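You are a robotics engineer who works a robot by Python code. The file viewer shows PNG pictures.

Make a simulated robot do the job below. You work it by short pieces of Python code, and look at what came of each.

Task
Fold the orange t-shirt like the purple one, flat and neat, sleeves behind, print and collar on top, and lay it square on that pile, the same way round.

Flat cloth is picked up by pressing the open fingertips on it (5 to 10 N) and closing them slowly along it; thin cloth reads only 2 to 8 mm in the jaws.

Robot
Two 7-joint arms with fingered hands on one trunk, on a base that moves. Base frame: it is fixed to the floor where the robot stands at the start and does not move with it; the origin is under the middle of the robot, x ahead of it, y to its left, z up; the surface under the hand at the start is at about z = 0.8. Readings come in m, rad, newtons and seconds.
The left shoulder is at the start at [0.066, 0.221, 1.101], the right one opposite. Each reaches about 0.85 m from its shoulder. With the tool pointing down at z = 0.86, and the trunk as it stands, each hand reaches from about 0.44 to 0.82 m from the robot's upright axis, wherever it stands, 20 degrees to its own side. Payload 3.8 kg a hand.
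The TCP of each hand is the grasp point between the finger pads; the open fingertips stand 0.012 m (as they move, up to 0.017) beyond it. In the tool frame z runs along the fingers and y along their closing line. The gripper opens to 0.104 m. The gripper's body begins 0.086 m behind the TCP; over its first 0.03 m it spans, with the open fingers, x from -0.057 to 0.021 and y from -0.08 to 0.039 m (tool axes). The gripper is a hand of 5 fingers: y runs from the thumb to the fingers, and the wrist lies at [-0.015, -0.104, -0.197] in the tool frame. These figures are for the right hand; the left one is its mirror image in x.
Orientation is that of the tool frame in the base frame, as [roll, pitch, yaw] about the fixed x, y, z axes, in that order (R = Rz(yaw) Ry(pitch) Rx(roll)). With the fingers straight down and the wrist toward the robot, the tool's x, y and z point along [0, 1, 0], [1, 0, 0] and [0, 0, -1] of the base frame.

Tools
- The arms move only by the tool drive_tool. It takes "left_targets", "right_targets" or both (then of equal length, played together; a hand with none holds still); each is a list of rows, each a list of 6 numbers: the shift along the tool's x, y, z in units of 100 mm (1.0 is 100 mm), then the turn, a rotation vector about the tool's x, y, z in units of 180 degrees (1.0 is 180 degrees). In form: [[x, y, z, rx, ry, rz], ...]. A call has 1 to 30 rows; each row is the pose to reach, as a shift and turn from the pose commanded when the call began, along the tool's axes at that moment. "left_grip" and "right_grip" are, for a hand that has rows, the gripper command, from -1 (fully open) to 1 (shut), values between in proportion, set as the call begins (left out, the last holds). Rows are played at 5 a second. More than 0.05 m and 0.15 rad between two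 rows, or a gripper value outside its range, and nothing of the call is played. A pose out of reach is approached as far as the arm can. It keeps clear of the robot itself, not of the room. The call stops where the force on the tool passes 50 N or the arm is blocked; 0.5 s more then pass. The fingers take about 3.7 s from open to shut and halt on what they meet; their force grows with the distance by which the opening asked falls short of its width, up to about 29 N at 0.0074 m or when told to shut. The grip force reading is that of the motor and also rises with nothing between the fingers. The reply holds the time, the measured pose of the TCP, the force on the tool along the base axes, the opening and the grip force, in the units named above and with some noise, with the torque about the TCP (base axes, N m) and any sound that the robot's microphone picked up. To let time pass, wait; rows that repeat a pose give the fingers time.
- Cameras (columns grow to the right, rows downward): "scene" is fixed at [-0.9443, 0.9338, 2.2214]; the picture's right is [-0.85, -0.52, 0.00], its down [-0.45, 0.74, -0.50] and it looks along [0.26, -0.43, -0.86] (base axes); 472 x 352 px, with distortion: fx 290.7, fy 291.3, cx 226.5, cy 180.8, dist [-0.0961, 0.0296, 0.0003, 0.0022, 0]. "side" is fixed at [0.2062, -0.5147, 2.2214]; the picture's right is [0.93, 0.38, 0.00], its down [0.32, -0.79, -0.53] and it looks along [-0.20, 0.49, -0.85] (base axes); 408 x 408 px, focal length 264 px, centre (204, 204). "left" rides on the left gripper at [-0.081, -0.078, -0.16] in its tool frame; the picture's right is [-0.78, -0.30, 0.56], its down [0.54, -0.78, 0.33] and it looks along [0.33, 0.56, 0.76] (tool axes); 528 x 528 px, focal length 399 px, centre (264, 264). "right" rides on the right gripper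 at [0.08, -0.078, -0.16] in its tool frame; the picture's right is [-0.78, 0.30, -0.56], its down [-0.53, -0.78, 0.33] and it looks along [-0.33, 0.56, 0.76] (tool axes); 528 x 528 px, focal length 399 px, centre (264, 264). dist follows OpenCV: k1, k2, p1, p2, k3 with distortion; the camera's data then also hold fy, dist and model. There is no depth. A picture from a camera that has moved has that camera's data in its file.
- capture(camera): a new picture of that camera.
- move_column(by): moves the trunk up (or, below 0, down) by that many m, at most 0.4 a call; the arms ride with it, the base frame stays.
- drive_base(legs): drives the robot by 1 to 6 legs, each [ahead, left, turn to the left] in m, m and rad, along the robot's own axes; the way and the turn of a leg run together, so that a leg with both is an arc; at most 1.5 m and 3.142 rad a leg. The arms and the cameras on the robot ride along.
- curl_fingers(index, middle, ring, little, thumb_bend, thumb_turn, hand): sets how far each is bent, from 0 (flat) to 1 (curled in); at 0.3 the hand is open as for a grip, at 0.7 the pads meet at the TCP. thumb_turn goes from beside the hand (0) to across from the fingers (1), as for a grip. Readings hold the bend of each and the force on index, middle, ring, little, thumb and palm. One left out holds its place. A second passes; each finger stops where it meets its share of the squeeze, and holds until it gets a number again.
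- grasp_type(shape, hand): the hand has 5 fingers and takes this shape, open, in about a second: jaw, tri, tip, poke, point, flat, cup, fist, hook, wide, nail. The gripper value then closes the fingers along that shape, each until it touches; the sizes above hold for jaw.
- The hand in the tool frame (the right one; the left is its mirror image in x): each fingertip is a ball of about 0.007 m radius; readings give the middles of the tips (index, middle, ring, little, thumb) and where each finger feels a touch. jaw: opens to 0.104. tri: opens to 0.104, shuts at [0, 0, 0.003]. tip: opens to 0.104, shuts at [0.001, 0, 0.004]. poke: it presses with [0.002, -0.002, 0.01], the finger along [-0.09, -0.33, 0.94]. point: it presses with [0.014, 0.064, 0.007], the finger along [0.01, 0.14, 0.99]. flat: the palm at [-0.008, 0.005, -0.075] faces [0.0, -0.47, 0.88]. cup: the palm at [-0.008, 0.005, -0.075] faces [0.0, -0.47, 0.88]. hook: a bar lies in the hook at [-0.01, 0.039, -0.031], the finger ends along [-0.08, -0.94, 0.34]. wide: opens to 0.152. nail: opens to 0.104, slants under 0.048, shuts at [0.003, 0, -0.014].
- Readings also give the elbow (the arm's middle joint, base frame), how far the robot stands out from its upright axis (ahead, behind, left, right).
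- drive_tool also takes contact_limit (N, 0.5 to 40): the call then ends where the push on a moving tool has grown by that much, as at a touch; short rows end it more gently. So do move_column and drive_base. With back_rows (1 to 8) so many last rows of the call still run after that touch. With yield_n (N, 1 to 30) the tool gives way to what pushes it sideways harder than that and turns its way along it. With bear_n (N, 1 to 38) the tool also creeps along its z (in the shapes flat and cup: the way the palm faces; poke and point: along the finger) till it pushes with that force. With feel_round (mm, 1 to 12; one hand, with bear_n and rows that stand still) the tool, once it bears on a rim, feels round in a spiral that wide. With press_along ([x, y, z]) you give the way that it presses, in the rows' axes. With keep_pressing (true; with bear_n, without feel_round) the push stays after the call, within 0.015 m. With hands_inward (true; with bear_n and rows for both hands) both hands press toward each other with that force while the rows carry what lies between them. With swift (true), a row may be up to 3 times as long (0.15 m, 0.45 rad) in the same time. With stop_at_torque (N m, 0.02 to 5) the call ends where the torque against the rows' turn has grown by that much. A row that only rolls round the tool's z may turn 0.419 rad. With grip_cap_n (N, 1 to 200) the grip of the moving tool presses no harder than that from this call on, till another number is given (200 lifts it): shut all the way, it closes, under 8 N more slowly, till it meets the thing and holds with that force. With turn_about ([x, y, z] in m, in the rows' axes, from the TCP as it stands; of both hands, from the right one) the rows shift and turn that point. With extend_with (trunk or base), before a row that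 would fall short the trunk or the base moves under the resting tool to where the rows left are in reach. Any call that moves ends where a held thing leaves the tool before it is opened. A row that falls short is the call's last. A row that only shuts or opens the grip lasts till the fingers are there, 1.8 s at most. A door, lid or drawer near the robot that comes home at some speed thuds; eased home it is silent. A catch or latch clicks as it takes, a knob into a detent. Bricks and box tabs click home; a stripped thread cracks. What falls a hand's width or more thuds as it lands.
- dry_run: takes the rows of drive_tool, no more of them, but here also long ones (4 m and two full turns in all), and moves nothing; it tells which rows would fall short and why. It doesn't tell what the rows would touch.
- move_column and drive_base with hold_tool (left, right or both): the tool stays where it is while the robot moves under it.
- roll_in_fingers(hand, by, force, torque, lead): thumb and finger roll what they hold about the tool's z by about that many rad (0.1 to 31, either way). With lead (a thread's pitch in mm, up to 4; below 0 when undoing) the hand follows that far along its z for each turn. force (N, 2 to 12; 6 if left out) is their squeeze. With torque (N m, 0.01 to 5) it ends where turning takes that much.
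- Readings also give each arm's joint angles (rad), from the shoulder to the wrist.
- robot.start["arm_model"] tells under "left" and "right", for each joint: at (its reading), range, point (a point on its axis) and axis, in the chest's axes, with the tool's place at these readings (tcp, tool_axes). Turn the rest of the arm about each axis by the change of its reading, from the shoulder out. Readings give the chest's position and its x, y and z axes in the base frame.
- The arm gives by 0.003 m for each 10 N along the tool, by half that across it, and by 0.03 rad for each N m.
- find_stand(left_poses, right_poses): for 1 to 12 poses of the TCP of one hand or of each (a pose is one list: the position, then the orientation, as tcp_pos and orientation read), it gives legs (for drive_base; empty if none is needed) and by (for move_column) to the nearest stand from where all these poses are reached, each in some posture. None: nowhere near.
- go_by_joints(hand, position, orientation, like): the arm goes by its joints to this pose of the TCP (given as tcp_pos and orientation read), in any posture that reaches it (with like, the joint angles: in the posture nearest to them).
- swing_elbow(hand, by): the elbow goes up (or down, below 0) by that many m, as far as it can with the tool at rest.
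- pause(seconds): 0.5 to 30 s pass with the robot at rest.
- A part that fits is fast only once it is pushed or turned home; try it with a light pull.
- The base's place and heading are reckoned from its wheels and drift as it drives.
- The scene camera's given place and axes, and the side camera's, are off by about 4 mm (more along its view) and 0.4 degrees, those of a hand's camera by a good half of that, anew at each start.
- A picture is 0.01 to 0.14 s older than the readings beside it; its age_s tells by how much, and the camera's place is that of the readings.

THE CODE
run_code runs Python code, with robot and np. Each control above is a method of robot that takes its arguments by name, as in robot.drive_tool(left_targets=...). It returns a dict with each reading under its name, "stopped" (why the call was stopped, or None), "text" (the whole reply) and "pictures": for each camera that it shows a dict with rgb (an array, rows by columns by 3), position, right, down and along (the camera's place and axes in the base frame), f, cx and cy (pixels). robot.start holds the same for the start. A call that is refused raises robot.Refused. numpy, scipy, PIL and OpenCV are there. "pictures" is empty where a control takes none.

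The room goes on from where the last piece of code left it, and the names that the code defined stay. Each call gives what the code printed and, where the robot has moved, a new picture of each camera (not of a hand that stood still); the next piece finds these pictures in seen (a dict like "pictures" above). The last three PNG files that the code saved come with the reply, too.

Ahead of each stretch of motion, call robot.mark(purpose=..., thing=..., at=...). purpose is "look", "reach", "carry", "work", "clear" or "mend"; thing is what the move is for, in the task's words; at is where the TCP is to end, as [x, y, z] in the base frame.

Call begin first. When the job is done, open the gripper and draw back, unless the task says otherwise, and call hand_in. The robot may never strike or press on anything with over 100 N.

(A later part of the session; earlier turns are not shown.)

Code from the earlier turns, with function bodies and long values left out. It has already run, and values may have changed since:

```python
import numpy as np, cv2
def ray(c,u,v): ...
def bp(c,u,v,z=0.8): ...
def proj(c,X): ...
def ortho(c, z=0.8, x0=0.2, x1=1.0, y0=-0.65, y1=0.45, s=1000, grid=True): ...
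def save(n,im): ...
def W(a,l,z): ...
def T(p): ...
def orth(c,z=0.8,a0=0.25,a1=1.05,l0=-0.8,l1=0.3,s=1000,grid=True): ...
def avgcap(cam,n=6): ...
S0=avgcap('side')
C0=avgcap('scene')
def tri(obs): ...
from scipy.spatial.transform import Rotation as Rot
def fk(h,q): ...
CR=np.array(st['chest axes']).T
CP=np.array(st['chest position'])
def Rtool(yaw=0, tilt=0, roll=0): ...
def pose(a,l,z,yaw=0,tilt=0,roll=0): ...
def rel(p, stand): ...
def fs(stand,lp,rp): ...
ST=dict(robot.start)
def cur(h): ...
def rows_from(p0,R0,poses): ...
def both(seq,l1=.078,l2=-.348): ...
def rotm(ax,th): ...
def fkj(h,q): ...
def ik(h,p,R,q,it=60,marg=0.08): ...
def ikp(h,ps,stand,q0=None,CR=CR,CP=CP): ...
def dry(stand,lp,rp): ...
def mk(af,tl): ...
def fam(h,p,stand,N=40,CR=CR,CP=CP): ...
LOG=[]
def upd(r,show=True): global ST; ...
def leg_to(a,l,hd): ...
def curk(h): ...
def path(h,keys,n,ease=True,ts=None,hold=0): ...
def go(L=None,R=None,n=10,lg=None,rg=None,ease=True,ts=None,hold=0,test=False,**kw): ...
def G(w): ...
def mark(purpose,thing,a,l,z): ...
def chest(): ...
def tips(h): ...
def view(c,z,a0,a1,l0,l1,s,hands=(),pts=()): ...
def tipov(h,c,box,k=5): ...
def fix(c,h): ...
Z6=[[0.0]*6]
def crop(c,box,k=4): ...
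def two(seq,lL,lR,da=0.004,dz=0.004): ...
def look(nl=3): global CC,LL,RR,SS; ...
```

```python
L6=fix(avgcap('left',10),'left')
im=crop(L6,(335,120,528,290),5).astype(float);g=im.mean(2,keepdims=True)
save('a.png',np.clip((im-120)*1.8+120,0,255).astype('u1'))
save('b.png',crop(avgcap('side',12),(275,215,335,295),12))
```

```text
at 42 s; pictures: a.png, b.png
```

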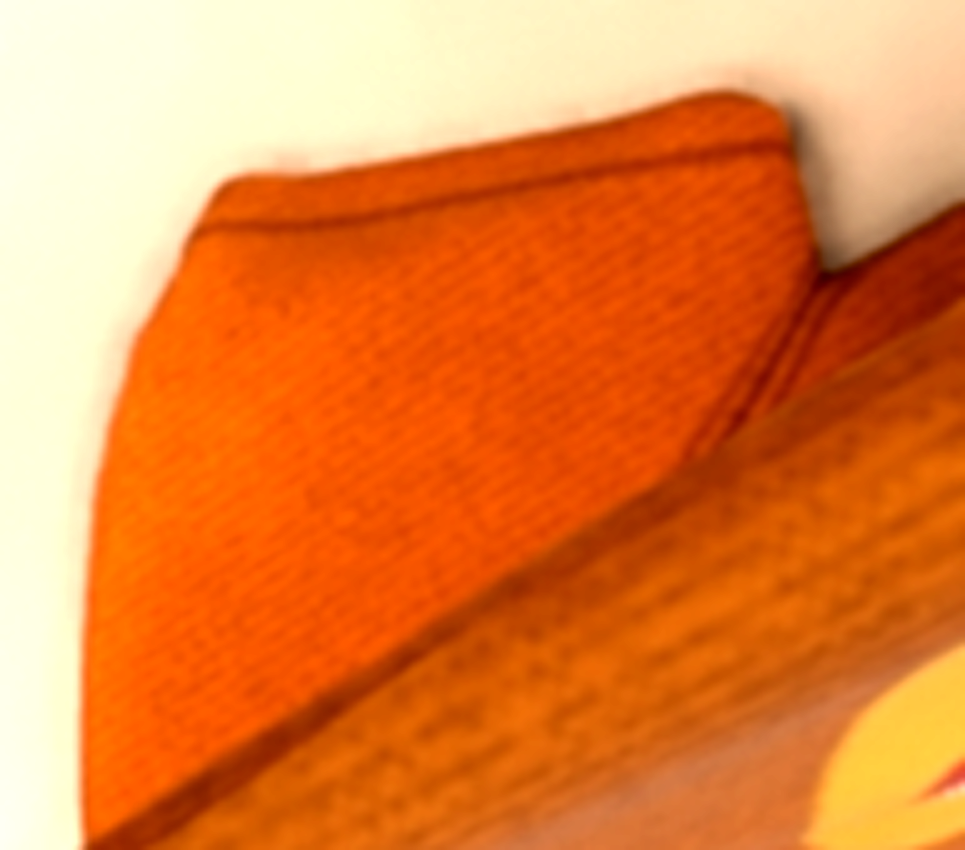

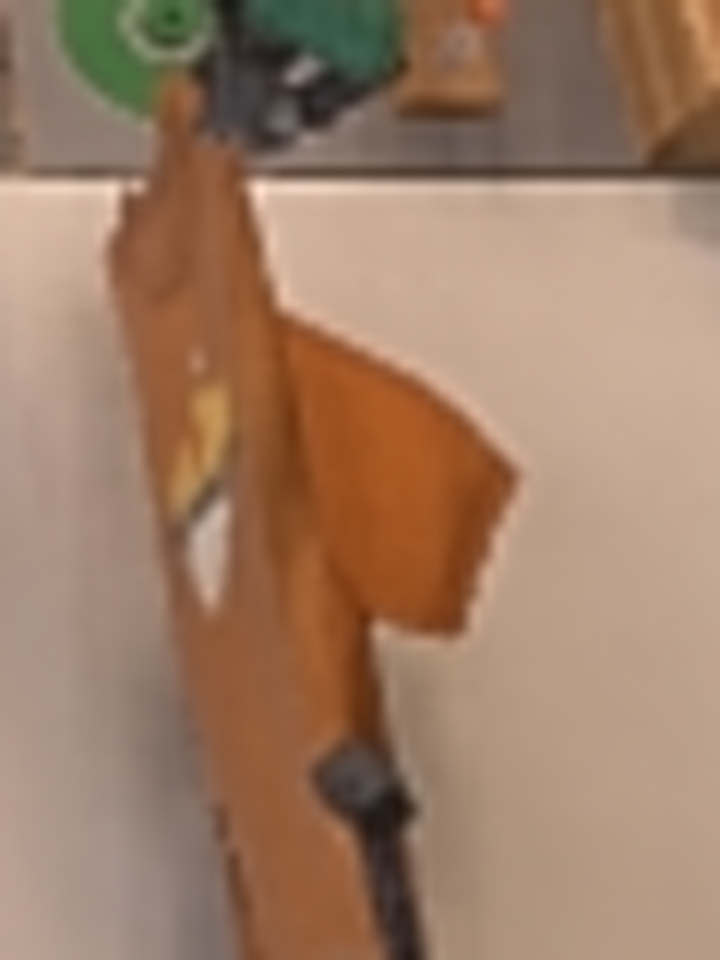

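```python
mark('work','orange t-shirt',.656,.081,.826)
kw=two([(.470,1.002,-6),(.497,.974,-14),(.535,.922,-22),(.572,.870,-28),(.615,.838,-28),(.652,.820,-26)],.082,-.342,dz=.006)
go(**kw,n=22,ts=[0,.13,.3,.5,.69,.86,1.0])
look()
save('a.png',orth(SS,a0=.38,a1=.85,l0=-.45,l1=.25,s=1400));save('b.png',crop(CC,(50,30,170,160),8))
```

```text
DRY: right hand would fall short: row 22 (row 22: joint 1, 2 at its end (1 is at the shoulder); short by 0.004 m and 0.0 rad; another posture of the arm reaches the last pose; with extend_with the robot looks for a place from which the rows are in reach)
at 42 s; pictures: scene, side, a.png, b.png
```

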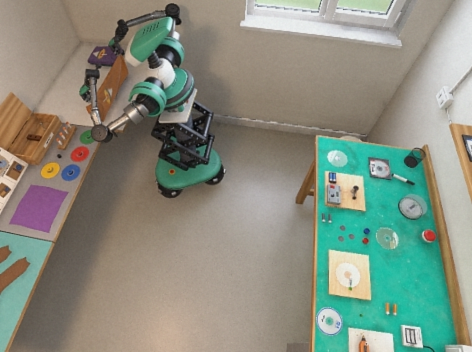

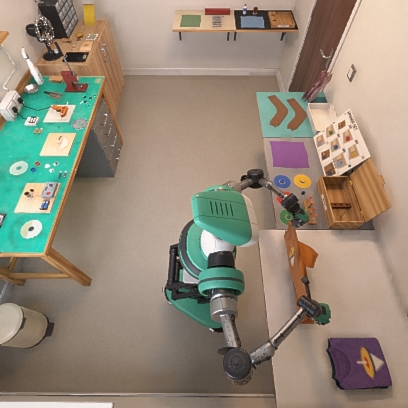

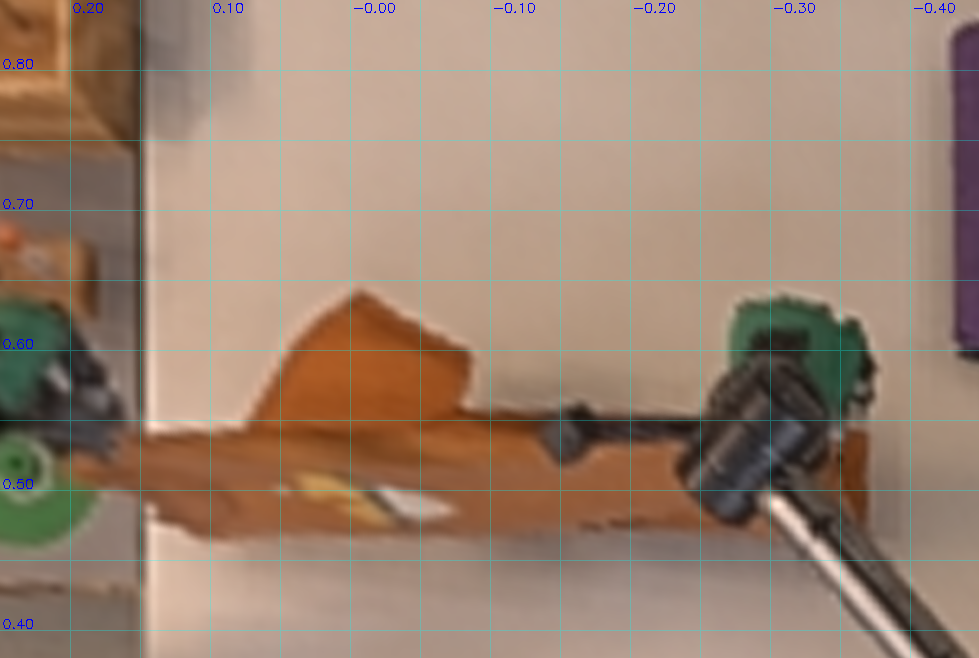

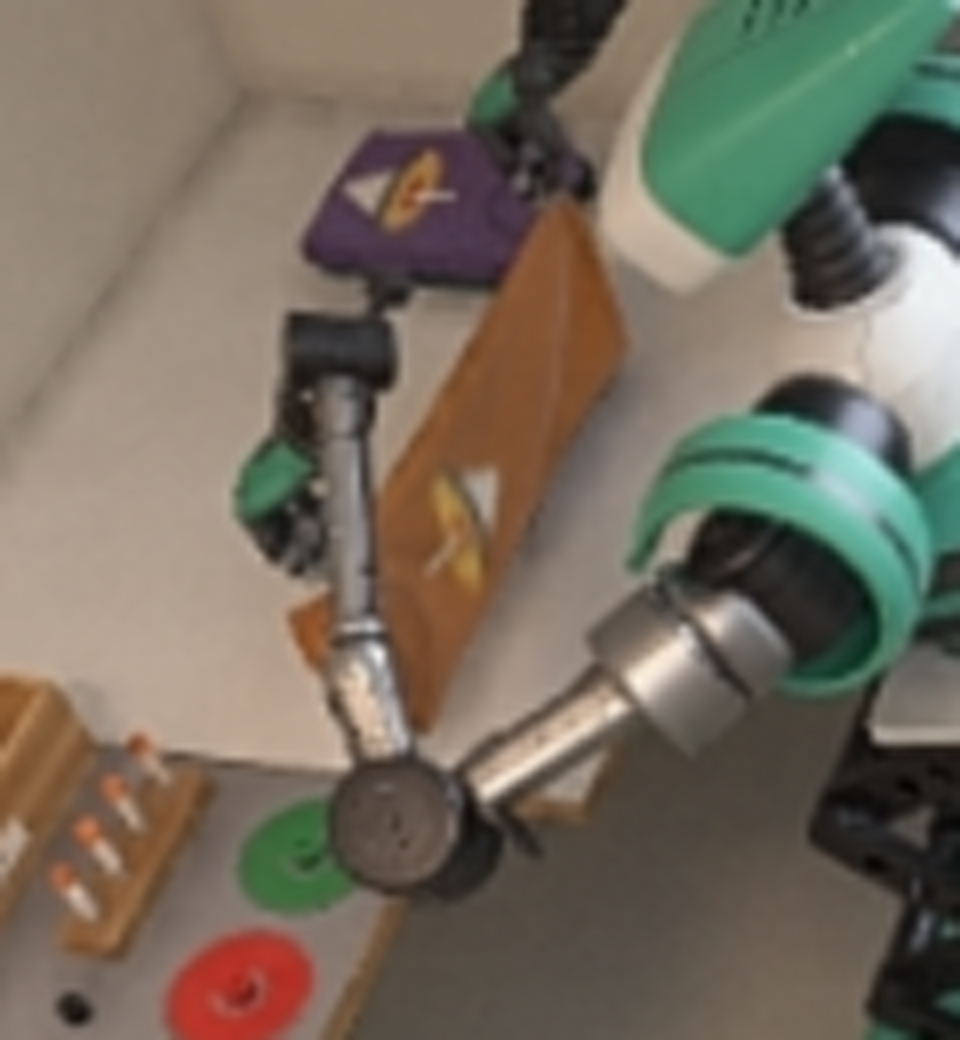

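```python
mark('work','orange t-shirt',.471,-.342,.983)
upd(robot.swing_elbow(hand='right',by=-0.17))
go(**kw,n=22,ts=[0,.13,.3,.5,.69,.86,1.0],test=True)
```

```text
t 44.0 stopped None
  left tcp [0.4756 0.0799 0.9892] F [0.0, -0.7, -0.5] open 0.0 gf 28.8 elb [0.29 0.36 1.02] q [ 1.32  0.75 -0.79  2.19  0.99 -1.92  1.06] ff [0.1, 0.0, 0.1, 0.0, 0.0, 0.0]
  right tcp [ 0.4706 -0.3421  0.9832] F [-0.2, 0.4, -0.3] open 0.0 gf 29.7 elb [ 0.13 -0.56  1.12] q [-0.92  1.69  1.39  2.21  1.39 -1.36  0.77] ff [0.1, 0.0, 0.0, 0.1, 0.0, 0.1]
  base [ 0.007 -0.048] 0.4 chest [ 0.035 -0.05   1.108]
DRY: right hand would fall short: row 22 (row 22: joint 1, 2 at its end (1 is at the shoulder); short by 0.005 m and 0.0 rad; another posture of the arm reaches the last pose; with extend_with the robot looks for a place from which the rows are in reach)
at 44 s; pictures: scene, side
```

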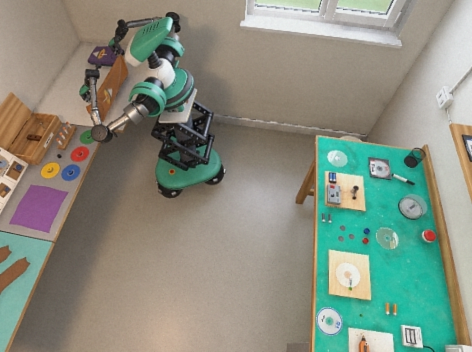

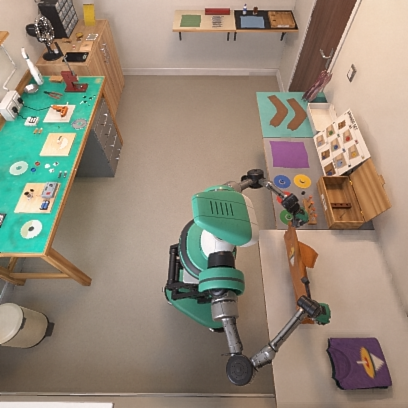

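```python
for te in (-22,-18,-14):
    Rk=[(.470,-.342,1.002,0,-6),(.497,-.342,.974,0,-14),(.535,-.342,.922,0,-22),(.572,-.342,.870,0,-28),(.615,-.342,.838,0,-26),(.652,-.342,.819,0,te)]
    ps=path('right',Rk,22,ts=[0,.13,.3,.5,.69,.86,1.0])+[pose(.66,-.342,.82,0,te),pose(.672,-.342,.84,0,te+4),pose(.675,-.342,.87,0,te+10)]
    print(te,dry(None,None,ps))
```

```text
-22 every row is in reach
-18 every row is in reach
-14 every row is in reach
at 48 s; pictures: scene, side
```

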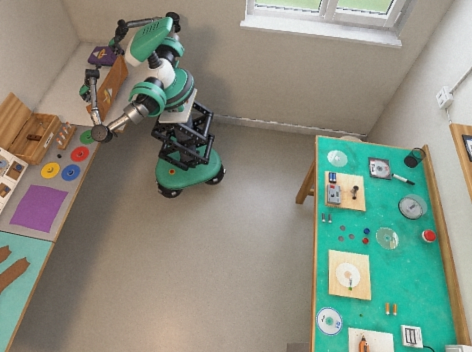

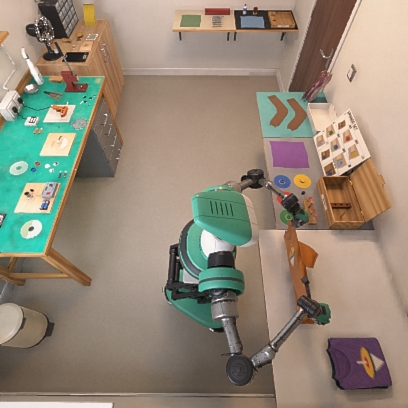

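```python
kw['R']=[(.470,-.342,1.002,0,-6),(.497,-.342,.974,0,-14),(.535,-.342,.922,0,-22),(.572,-.342,.870,0,-28),(.615,-.342,.838,0,-26),(.652,-.342,.817,0,-21)]
mark('work','orange t-shirt',.656,.081,.826)
go(**kw,n=22,ts=[0,.13,.3,.5,.69,.86,1.0])
look()
save('a.png',orth(SS,z=.81,a0=.38,a1=.8,l0=-.45,l1=.2,s=1600));save('b.png',crop(CC,(50,30,170,160),8))
```

```text
t 54.0 stopped None
  left tcp [0.6552 0.0825 0.8255] F [-0.1, -0.7, -0.4] open 0.0 gf 29.3 elb [0.35 0.24 1.04] q [ 1.5   0.33 -1.19  0.92  1.1  -1.48  0.53] ff [0.0, 0.0, 0.1, 0.0, 0.0, 0.1]
  right tcp [ 0.652  -0.3408  0.8167] F [0.5, 0.0, 0.1] open 0.0 gf 29.2 elb [ 0.32 -0.43  1.14] q [-1.16  2.49  0.95  1.09  1.87 -0.96  0.36] ff [0.0, 0.0, 0.0, 0.0, 0.0, 0.0]
  base [ 0.007 -0.048] 0.4 chest [ 0.035 -0.05   1.109]
at 54 s; pictures: scene, right, left, side, a.png, b.png
```

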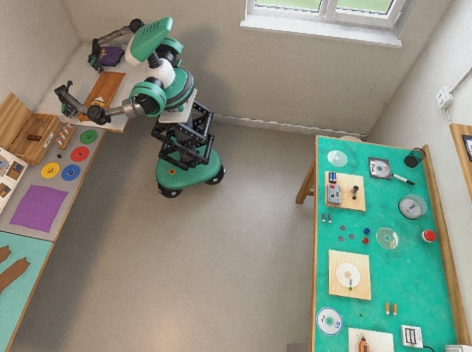

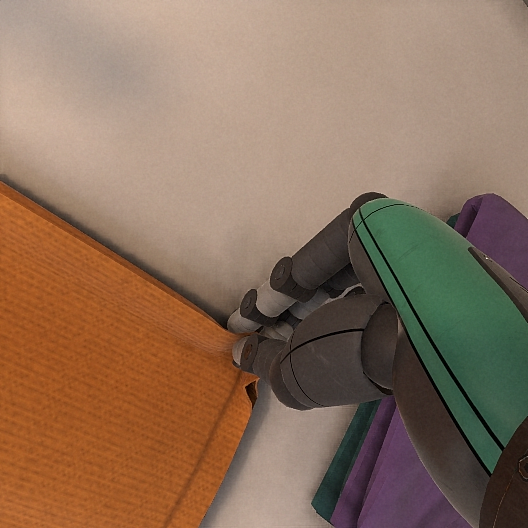

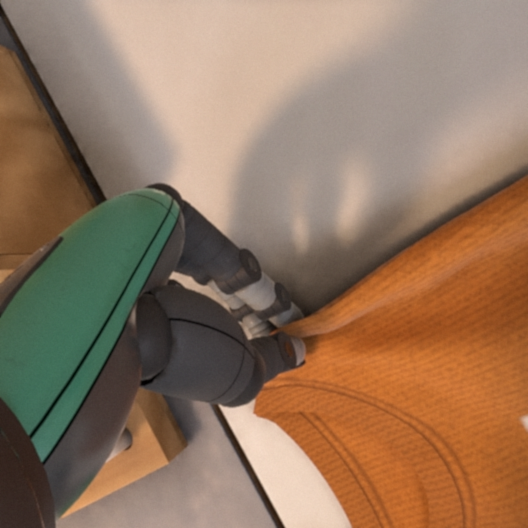

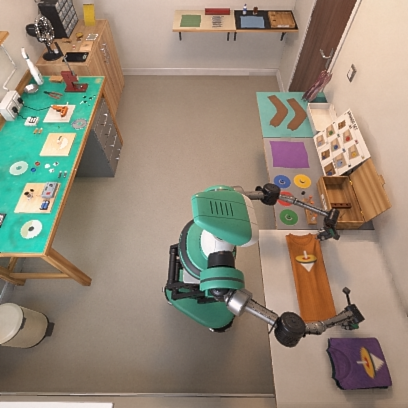

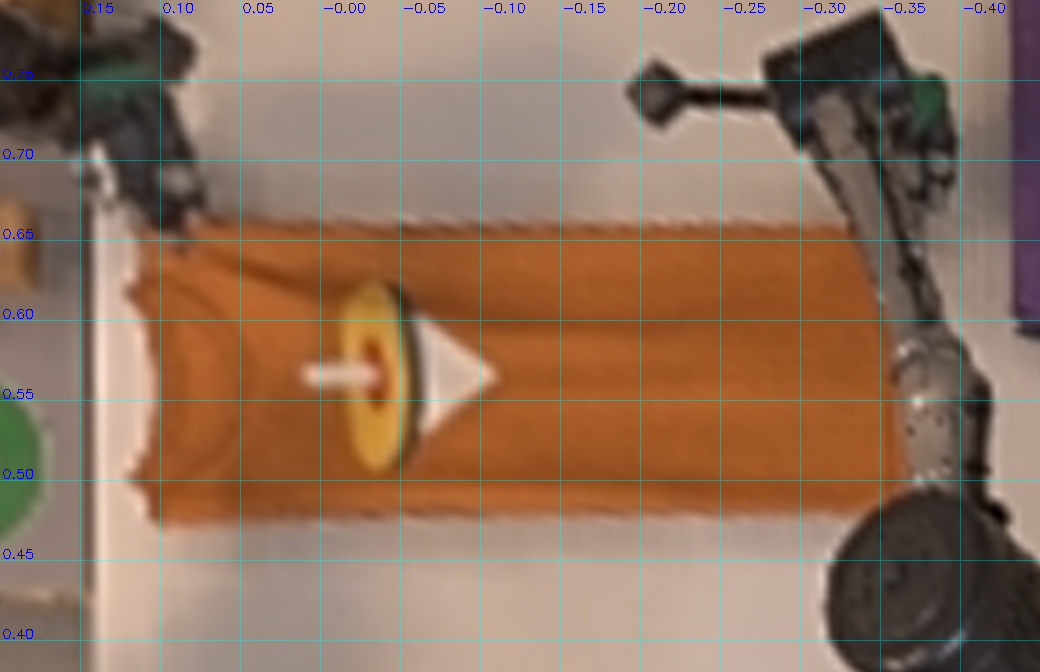

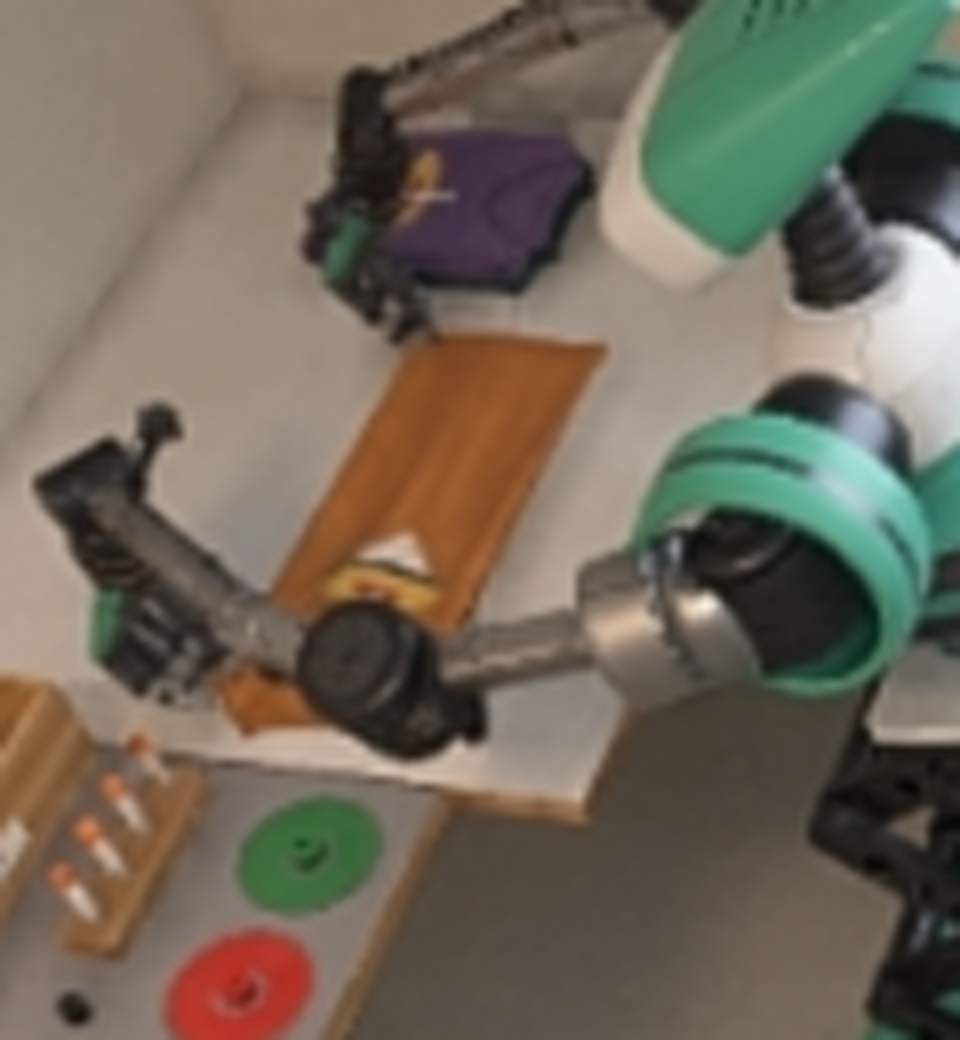

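```python
mark('clear','orange t-shirt',.675,.082,.90)
Lk=[(.668,.082,.848,0,-21),(.675,.082,.90,0,-8)];Rk=[(.664,-.341,.84,0,-16),(.67,-.341,.895,0,-5)]
go(L=Lk,R=Rk,n=7,test=True)
upd(robot.drive_tool(left_targets=Z6*4,right_targets=Z6*4,left_grip=G(.028),right_grip=G(.028)),False)
print(ST['left_opening'],ST['right_opening'],ST['left_ft_force'],ST['right_ft_force'])
go(L=Lk,R=Rk,n=7,lg=G(.04),rg=G(.04))
look()
save('a.png',orth(SS,z=.81,a0=.38,a1=.8,l0=-.45,l1=.2,s=1600));save('b.png',crop(CC,(50,30,170,160),8))
```

```text
DRY: every row is in reach
0.0295 0.0285 [-0.1, -0.5, -0.3] [0.6, 0.1, -0.2]
t 57.8 stopped None
  left tcp [0.6751 0.0816 0.8998] F [0.1, -0.3, -0.3] open 0.0403 gf 0.0 elb [0.34 0.29 1.05] q [ 1.52  0.5  -1.16  1.3   0.95 -1.4   0.71] ff [0.0, 0.2, 0.0, 0.1, 0.1, 0.0]
  right tcp [ 0.6702 -0.3407  0.8948] F [0.1, 0.2, -0.3] open 0.0394 gf 0.0 elb [ 0.28 -0.46  1.18] q [-0.93  2.35  0.88  1.38  1.64 -0.8   0.59] ff [0.1, 0.0, 0.0, 0.1, 0.1, 0.0]
  base [ 0.007 -0.048] 0.4 chest [ 0.035 -0.05   1.109]
at 58 s; pictures: scene, right, left, side, a.png, b.png
```

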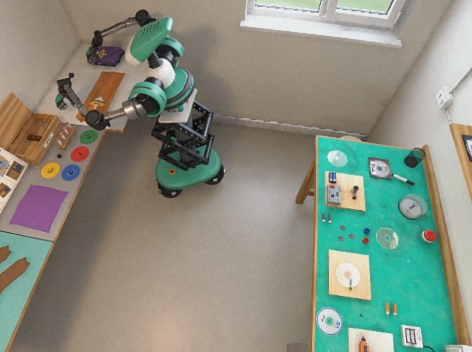

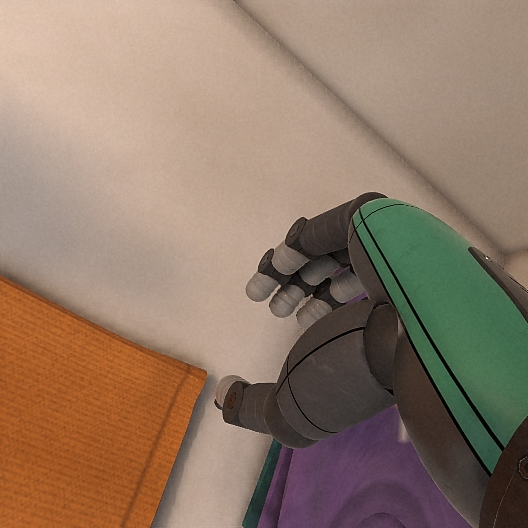

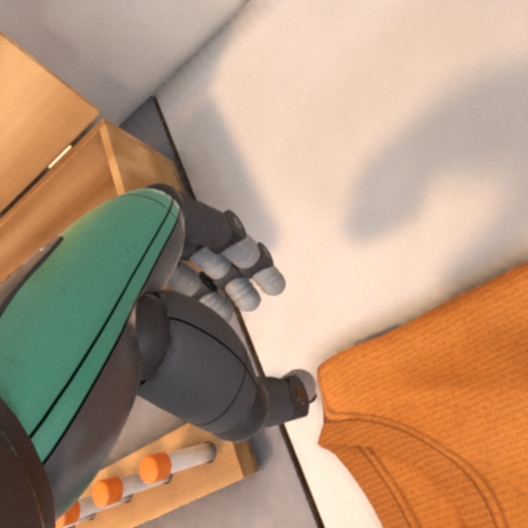

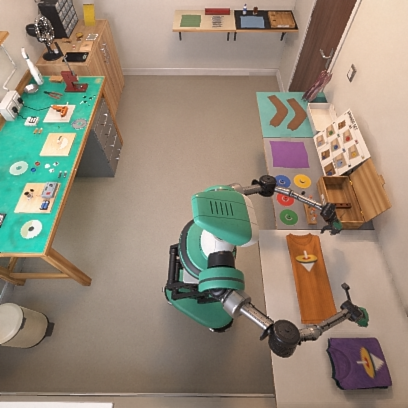

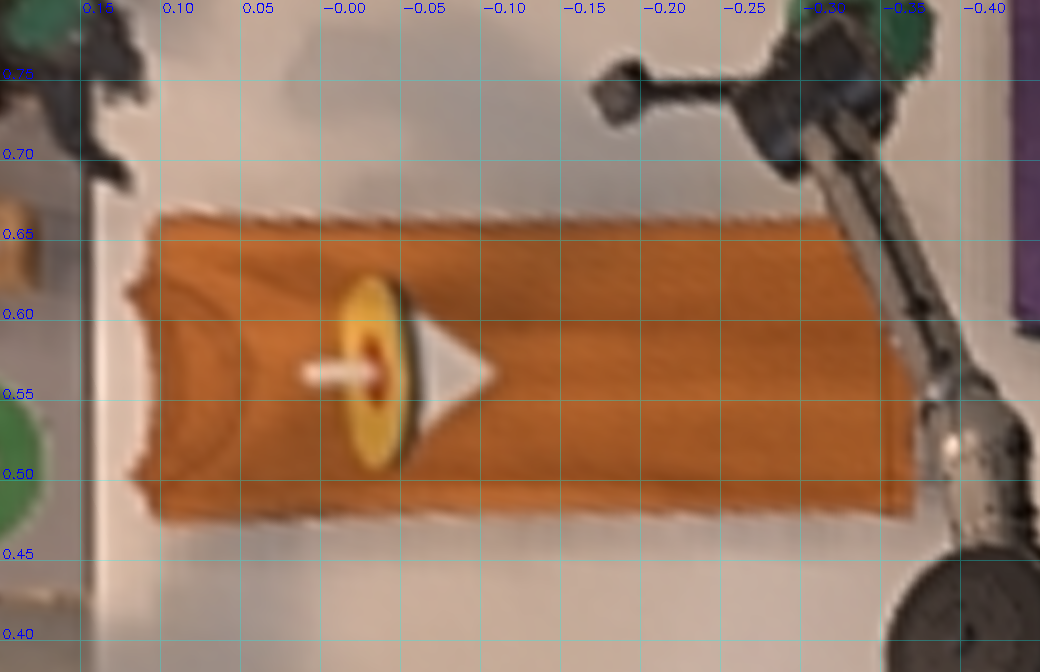

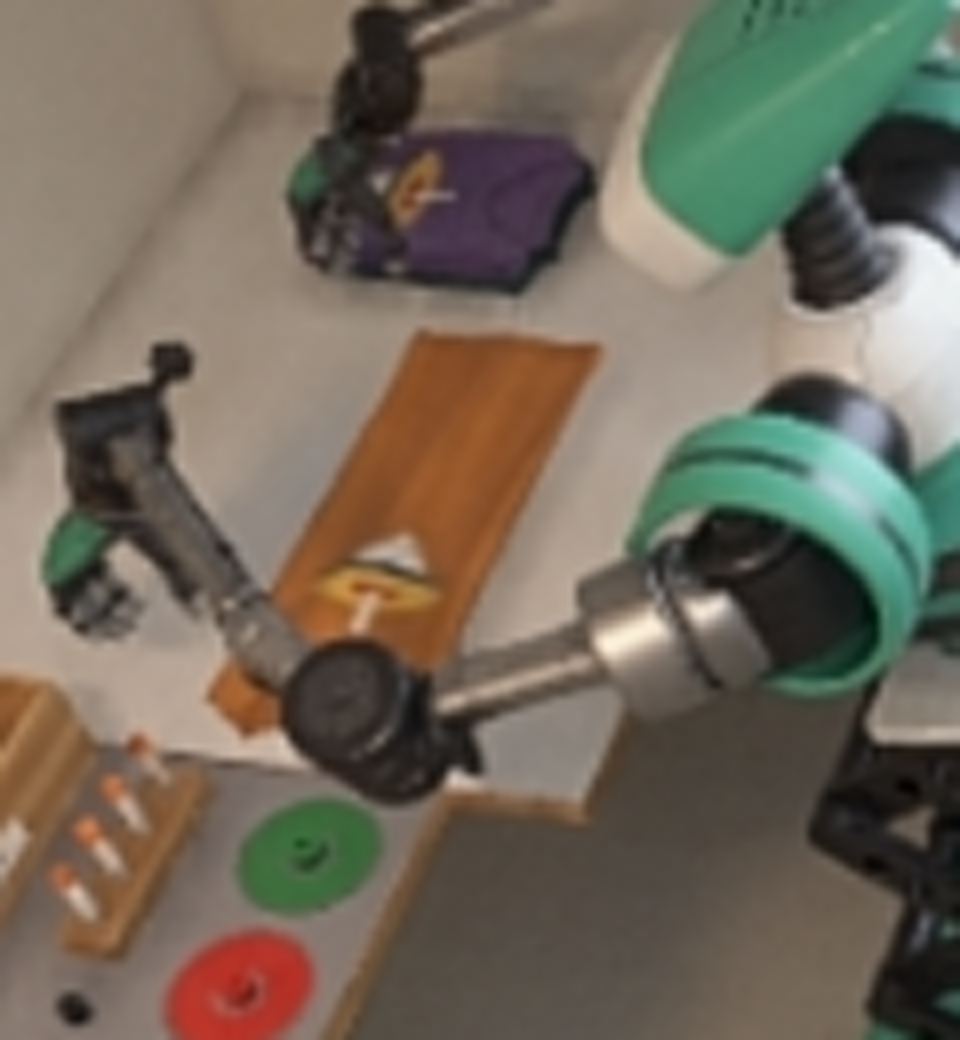

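```python
def centroid(c,kind,box,z=.8):
    s=1000;im=orth(c,z=z,a0=box[0],a1=box[1],l0=box[2],l1=box[3],s=s,grid=False).astype(float)
    r,g,b=im[...,0],im[...,1],im[...,2]
    w=np.clip(g/r-0.66,0,0.12)*(b/r<0.52) if kind=='y' else np.clip(b/r-0.55,0,0.2)*(r>125)
    ii,jj=np.indices(w.shape);return np.array([box[1]-(w*ii).sum()/w.sum()/s,box[3]-(w*jj).sum()/w.sum()/s])
def tri2(c1,p1,c2,p2):
    o1,o2=T(c1['position']),T(c2['position']);best=None
    for z in np.arange(.78,.9,.001):
        q1=o1[:2]+(p1-o1[:2])*(o1[2]-z)/(o1[2]-.8);q2=o2[:2]+(p2-o2[:2])*(o2[2]-z)/(o2[2]-.8);e=np.linalg.norm(q1-q2)
        if best is None or e<best[0]: best=(e,q1,z)
    return best
bias=centroid(C0,'y',(.59,.78,-.075,0.0))-centroid(S0,'y',(.58,.75,-.07,0.0));print('bias',bias)
print('disc',tri2(SS,centroid(SS,'y',(.49,.65,-.07,0.01)),CC,centroid(CC,'y',(.51,.69,-.1,-0.0))-bias))
print('purple',tri2(S0,centroid(S0,'y',(.71,.8,-.61,-.45)),C0,centroid(C0,'y',(.75,.83,-.66,-.5))-bias))
save('a.png',orth(CC,a0=.42,a1=.9,l0=-.72,l1=.2,s=1200));save('b.png',orth(SS,a0=.42,a1=.9,l0=-.72,l1=.2,s=1200))
```

```text
bias [ 0.02043061 -0.01035687]
disc (np.float64(0.00044952806162610524), array([ 0.56482607, -0.04337025]), np.float64(0.8150000000000001))
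purple (np.float64(0.0017549175213667967), array([ 0.73603386, -0.5301812 ]), np.float64(0.8460000000000001))
at 58 s; pictures: a.png, b.png
```

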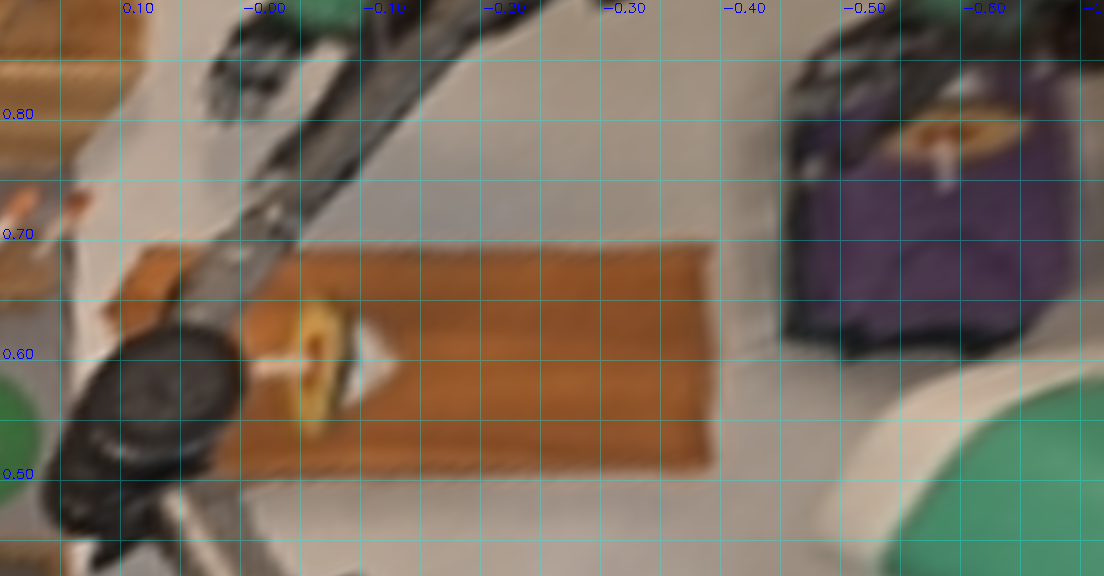

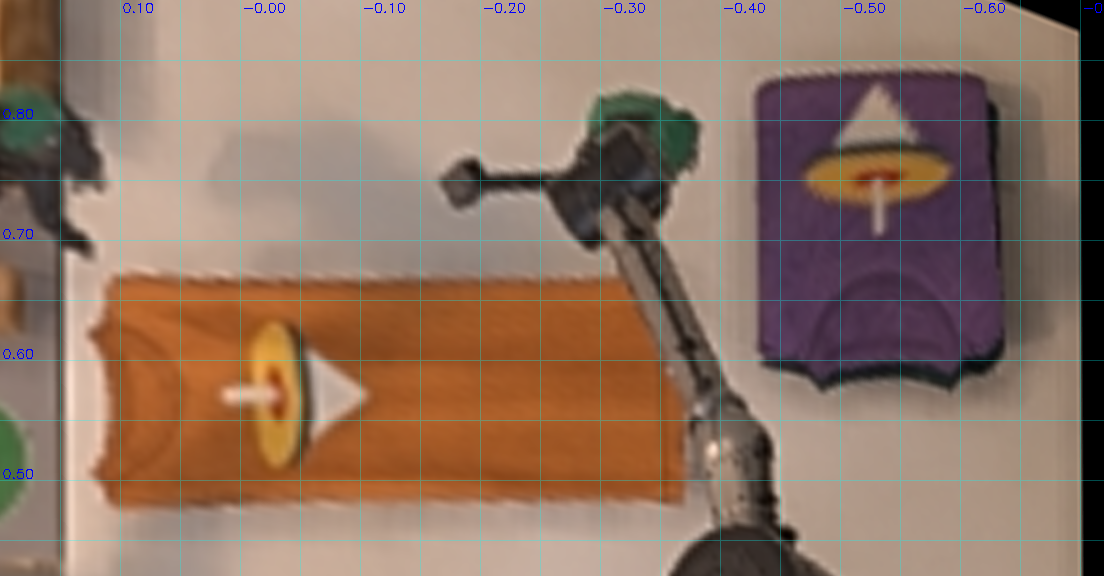

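```python
def pair(a,l,z,phi,s=.07,psi=(-15,18),roll=(-6,5),tilt=(0,0),dz=.005):
    n=np.array([-np.sin(np.radians(phi)),np.cos(np.radians(phi))])
    return (a+s*n[0],l+s*n[1],z+dz,phi+psi[0],tilt[0],roll[0]),(a-s*n[0],l-s*n[1],z,phi+psi[1],tilt[1],roll[1])
def campos(h,k):
    return T(W(*k[:3])+Rtool(*k[3:])@np.array([.08 if h=='right' else -.081,-.078,-.16]))
kl,kr=pair(.571,-.135,.812,-90)
print(campos('left',kl).round(3),campos('right',kr).round(3))
for S in [(0.007,-.048,0),(0.05,-.05,-10),(0.06,-.03,-15),(0.08,-.05,-12),(0.1,-.08,-12),(0.12,-.12,-12),(0.08,0.0,-20)]:
    print(S,'\n  L',fam('left',pose(*kl),S,16),'\n  R',fam('right',pose(*kr),S,24))
```

```text
[ 0.6   -0.043  0.985] [ 0.539 -0.04   0.978]
(0.007, -0.048, 0) 
  L  flip none; norm none; 
  R  flip sw    2(l-0.36 z1.07)..  27(l-0.33) min l -0.36; norm sw    2(l-0.36 z1.07)..  12(l-0.35) min l -0.36;
(0.05, -0.05, -10) 
  L  flip none; norm sw  -71(l0.10 z0.97)..  -8(l0.16) min l 0.10; 
  R  flip sw    3(l-0.36 z1.07)..  21(l-0.34) min l -0.36; norm sw    4(l-0.36 z1.07)..  26(l-0.33) min l -0.36;
(0.06, -0.03, -15) 
  L  flip none; norm sw  -76(l0.10 z0.94)..   7(l0.18) min l 0.10; 
  R  flip sw    1(l-0.36 z1.06)..  10(l-0.35) min l -0.36; norm sw    3(l-0.35 z1.07)..  28(l-0.32) min l -0.35;
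(0.08, -0.05, -12) 
  L  flip none; norm sw  -66(l0.12 z0.93)..   9(l0.19) min l 0.12; 
  R  flip sw    5(l-0.36 z1.08)..  11(l-0.36) min l -0.36; norm sw    5(l-0.36 z1.08)..   9(l-0.36) min l -0.36;
(0.1, -0.08, -12) 
  L  flip none; norm sw  -57(l0.14 z0.92)..  10(l0.20) min l 0.14; 
  R  flip sw    7(l-0.36 z1.09)..  15(l-0.35) min l -0.36; norm sw    7(l-0.36 z1.09)..   9(l-0.36) min l -0.36;
(0.12, -0.12, -12) 
  L  flip none; norm sw  -41(l0.17 z0.94)..   7(l0.20) min l 0.17; 
  R  flip sw    9(l-0.36 z1.09)..  24(l-0.34) min l -0.36; norm sw    9(l-0.36 z1.09)..  12(l-0.36) min l -0.36;
(0.08, 0.0, -20) 
  L  flip none; norm sw  -66(l0.15 z0.92)..   5(l0.22) min l 0.15; 
  R  flip sw    0(l-0.35 z1.06)..  16(l-0.34) min l -0.35; norm sw    0(l-0.35 z1.06)..  13(l-0.34) min l -0.35;
at 58 s; pictures: none, as the robot has not moved
```

```python
def chest_est(by):
    t=np.radians(11.2-by*100*0.9);return Rot.from_euler('y',-t).as_matrix().copy(),np.array([0.0266-by*0.37,0,1.108+by])
print(CR.round(3),Rot.from_euler('y',-np.radians(11.2)).as_matrix().round(3))
```

```text
[[ 0.981  0.     0.194]
 [-0.     1.     0.   ]
 [-0.194 -0.     0.981]] [[ 0.981 -0.    -0.194]
 [ 0.     1.    -0.   ]
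 [ 0.194  0.     0.981]]
at 58 s; pictures: none, as the robot has not moved
```

```python
def chest_est(by):
    t=np.radians(11.2-by*100*0.9);return Rot.from_euler('y',t).as_matrix().copy(),np.array([0.0266-by*0.37,0,1.108+by])
cR8,cP8=chest_est(-.08)
S2=(0.05,-0.05,-12);S3=(0.13,-0.15,-13)
steps=[('grasp',pair(.571,-.135,.812,-90),S2),('up',pair(.571,-.135,1.0,-90,tilt=(10,10)),S2),('top',pair(.571,-.15,1.09,-75,psi=(-18,15),roll=(-8,4),tilt=(20,20)),S2),
 ('turn',pair(.56,-.25,1.1,-35,psi=(-22,8),roll=(-12,2),tilt=(25,25)),S2),('turned',pair(.47,-.43,1.1,0,psi=(-25,0),roll=(-15,0),tilt=(25,25)),S2),
 ('F top',pair(.53,-.53,1.08,1,psi=(-25,0),roll=(-15,0),tilt=(25,25)),S3),('F mid',pair(.68,-.53,.96,1,psi=(-25,0),roll=(-15,0),tilt=(10,10)),S3),
 ('F end',pair(.81,-.53,.86,1,psi=(-20,0),roll=(-15,0),tilt=(0,0)),S3),('F out',pair(.83,-.53,.88,1,psi=(-20,0),roll=(-15,0),tilt=(5,5)),S3)]
for nm,(kl,kr),S in steps:
    print(nm,'cam gap',np.linalg.norm(campos('left',kl)-campos('right',kr)).round(3))
    for h,k in(('left',kl),('right',kr)):
        s=fam(h,pose(*k),S,30,cR8,cP8);print('   ',h,s[s.find('norm'):])
```

```text
grasp cam gap 0.06
    left norm sw  -59(l0.13 z0.89)..  11(l0.19) min l 0.13;
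    right norm sw   15(l-0.36 z1.07)..  30(l-0.34) min l -0.36;
up cam gap 0.073
    left norm sw  -66(l0.11 z0.98)..  -9(l0.19) min l 0.11;
    right norm sw   47(l-0.31 z1.23)..  49(l-0.31) min l -0.31;
top cam gap 0.085
    left norm sw  -74(l0.12 z1.00).. -19(l0.22) min l 0.12;
    right norm none;
turn cam gap 0.086
    left norm sw  -62(l0.12 z0.95)..  -7(l0.26) min l 0.12;
    right norm sw   -5(l-0.52 z1.09)..  51(l-0.45) min l -0.53;
turned cam gap 0.077
    left norm sw  -26(l-0.00 z1.03)..  32(l0.08) min l -0.00;
    right norm sw  -78(l-0.52 z0.91)..   7(l-0.53) min l -0.58;
F top cam gap 0.077
    left norm sw  -32(l-0.12 z1.00)..  28(l-0.03) min l -0.12;
    right norm sw  -75(l-0.63 z0.89)..  12(l-0.61) min l -0.67;
F mid cam gap 0.071
    left norm sw  -45(l-0.08 z0.95)..   2(l-0.03) min l -0.08;
    right norm sw  -61(l-0.60 z0.89)..  -0(l-0.67) min l -0.67;
F end cam gap 0.057
    left norm sw  -50(l-0.13 z1.00)..   8(l-0.11) min l -0.13;
    right norm sw  -58(l-0.55 z0.94)..  14(l-0.59) min l -0.59;
F out cam gap 0.059
    left norm sw  -49(l-0.13 z1.00)..  11(l-0.11) min l -0.13;
    right norm sw  -70(l-0.53 z0.94)..   4(l-0.59) min l -0.59;
at 58 s; pictures: none, as the robot has not moved
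```

```python
print([ (r['stands out'],np.round(T(r['right_elbow'])[1:],3).tolist()) for r in LOG[::3]])
def chk(nm,klr,S,cr=CR,cp=CP):
    kl,kr=klr;print(nm,'cam gap',np.linalg.norm(campos('left',kl)-campos('right',kr)).round(3))
    for h,k in(('left',kl),('right',kr)):
        s=fam(h,pose(*k),S,30,cr,cp);print('   ',h,s[s.find('norm'):])
for S2 in [(0.05,-0.05,-12),(0.05,-0.01,-12)]:
    chk('grasp',pair(.571,-.135,.812,-90),S2)
    chk('top',pair(.571,-.135,1.09,-90,tilt=(0,0)),S2)
    chk('top2',pair(.571,-.135,1.09,-90,psi=(-15,22),roll=(-8,12),tilt=(5,0)),S2)
S3=(0.15,-0.09,-17)
chk('F top',pair(.54,-.53,1.07,1,psi=(-25,0),roll=(-15,0),tilt=(15,15)),S3,cR8,cP8)
chk('F mid',pair(.68,-.53,.96,1,psi=(-25,0),roll=(-15,0),tilt=(8,8)),S3,cR8,cP8)
chk('F end',pair(.81,-.53,.86,1,psi=(-20,0),roll=(-18,0),tilt=(5,5)),S3,cR8,cP8)
chk('F out',pair(.83,-.53,.88,1,psi=(-20,0),roll=(-18,0),tilt=(10,10)),S3,cR8,cP8)
```

```text
[([0.56, 0.35, 0.56, 0.48], [-0.456, 1.145]), ([0.63, 0.35, 0.45, 0.55], [-0.518, 0.983]), ([0.75, 0.35, 0.39, 0.48], [-0.45, 1.018]), ([0.72, 0.35, 0.4, 0.48], [-0.449, 1.207]), ([0.7, 0.35, 0.4, 0.47], [-0.447, 1.179]), ([0.72, 0.35, 0.37, 0.45], [-0.429, 1.137])]
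grasp cam gap 0.06
    left norm sw  -67(l0.11 z0.96)..   3(l0.16) min l 0.11;
    right norm sw    2(l-0.36 z1.07)..  21(l-0.34) min l -0.36;
top cam gap 0.06
    left norm sw  -55(l0.09 z1.13)..   9(l0.13) min l 0.09;
    right norm sw   34(l-0.34 z1.29)..  40(l-0.33) min l -0.34;
top2 cam gap 0.096
    left norm sw  -61(l0.09 z1.12)..   8(l0.13) min l 0.09;
    right norm sw   27(l-0.37 z1.27)..  38(l-0.36) min l -0.37;
grasp cam gap 0.06
    left norm sw  -73(l0.11 z0.98)..   5(l0.16) min l 0.11;
    right norm sw    1(l-0.35 z1.06)..  22(l-0.33) min l -0.35;
top cam gap 0.06
    left norm sw  -61(l0.09 z1.16)..   5(l0.11) min l 0.09;
    right norm sw   31(l-0.33 z1.28)..  38(l-0.33) min l -0.33;
top2 cam gap 0.096
    left norm sw  -67(l0.10 z1.16)..  -4(l0.12) min l 0.10;
    right norm sw   24(l-0.36 z1.26)..  29(l-0.36) min l -0.36;
F top cam gap 0.074
    left norm sw  -25(l-0.09 z1.04)..   4(l-0.05) min l -0.09;
    right norm sw  -70(l-0.59 z0.93).. -22(l-0.62) min l -0.62;
F mid cam gap 0.069
    left norm sw  -49(l-0.08 z0.96)..   6(l-0.03) min l -0.08;
    right norm sw  -65(l-0.55 z0.90)..   7(l-0.61) min l -0.62;
F end cam gap 0.067
    left norm sw  -55(l-0.09 z0.97)..   6(l-0.07) min l -0.09;
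    right norm sw  -63(l-0.50 z0.94)..  13(l-0.55) min l -0.55;
F out cam gap 0.069
    left norm sw  -54(l-0.09 z0.98)..  -0(l-0.07) min l -0.09;
    right norm sw  -94(l-0.46 z0.94)..   8(l-0.54) min l -0.54;
at 58 s; pictures: none, as the robot has not moved
```

```python
S2=(0.05,-0.04,-12)
mark('reach','orange t-shirt',.64,-.135,.88)
upd(robot.drive_base(legs=[leg_to(*S2)]))
def ikw(h,k,q0):
    cR,cP=chest();p=pose(*k);return ik(h,cR.T@(np.array(p[:3])-cP),cR.T@Rot.from_euler('xyz',p[3:]).as_matrix(),np.array(q0,float))
def jpath(h,q1,n=9):
    cR,cP=chest();q0=np.array(ST[h+'_joint angles'])
    for s in np.linspace(0,1,n):
        p,R,pts,_=fkj(h,q0+(q1-q0)*s)
        print(T(cR@p+cP).round(2),'cam',T(cR@(p+R@[.08,-.078,-.16])+cP).round(2),'elb',T(cR@pts[3]+cP).round(2),'z',T(cR@R[:,2]).round(2))
kmid=(.50,-.19,.93,-55,0,5)
qM,e,_=ikw('right',kmid,[1.6,.6,-1.2,1.9,1.5,-1.6,0.]);print(qM.round(2),e);jpath('right',qM)
```

```text
t 59.4 stopped None
  left tcp [ 0.7307 -0.058   0.8992] F [-0.1, -0.5, -0.3] open 0.0403 gf 0.1 elb [0.45 0.22 1.05] q [ 1.52  0.5  -1.16  1.3   0.95 -1.41  0.71] ff [0.1, 0.0, 0.1, 0.0, 0.1, 0.0]
  right tcp [ 0.6347 -0.4699  0.8939] F [0.0, 0.0, 0.0] open 0.0394 gf 0.2 elb [ 0.23 -0.5   1.18] q [-0.93  2.35  0.88  1.38  1.64 -0.8   0.59] ff [0.0, 0.0, 0.0, 0.1, 0.1, 0.0]
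  base [ 0.052 -0.041] -12.6 chest [ 0.078 -0.049  1.109]
[ 1.85  0.47 -1.58  2.04  1.1  -1.93  2.23] 0.0005603945331794688
[ 0.63 -0.47  0.89] cam [ 0.59 -0.38  1.06] elb [ 0.23 -0.51  1.18] z [-0.08  0.02 -1.  ]
[ 0.54 -0.62  0.94] cam [ 0.54 -0.51  1.1 ] elb [ 0.15 -0.54  1.2 ] z [-0.09  0.04 -1.  ]
[ 0.45 -0.68  0.92] cam [ 0.48 -0.6   1.09] elb [ 0.07 -0.56  1.18] z [-0.05  0.19 -0.98]
[ 0.4  -0.66  0.86] cam [ 0.45 -0.63  1.05] elb [ 0.04 -0.56  1.12] z [ 0.02  0.39 -0.92]
[ 0.42 -0.57  0.81] cam [ 0.47 -0.59  1.  ] elb [ 0.05 -0.56  1.05] z [ 0.04  0.57 -0.82]
[ 0.46 -0.45  0.81] cam [ 0.53 -0.48  0.99] elb [ 0.1  -0.55  1.01] z [-0.02  0.65 -0.76]
[ 0.5  -0.33  0.84] cam [ 0.56 -0.34  1.02] elb [ 0.18 -0.53  1.01] z [-0.1   0.6  -0.79]
[ 0.5  -0.23  0.89] cam [ 0.56 -0.2   1.07] elb [ 0.26 -0.49  1.05] z [-0.1   0.39 -0.91]
[ 0.5  -0.19  0.93] cam [ 0.51 -0.09  1.1 ] elb [ 0.31 -0.44  1.12] z [ 0.07  0.05 -1.  ]
at 59 s; pictures: scene, right, left, side
```

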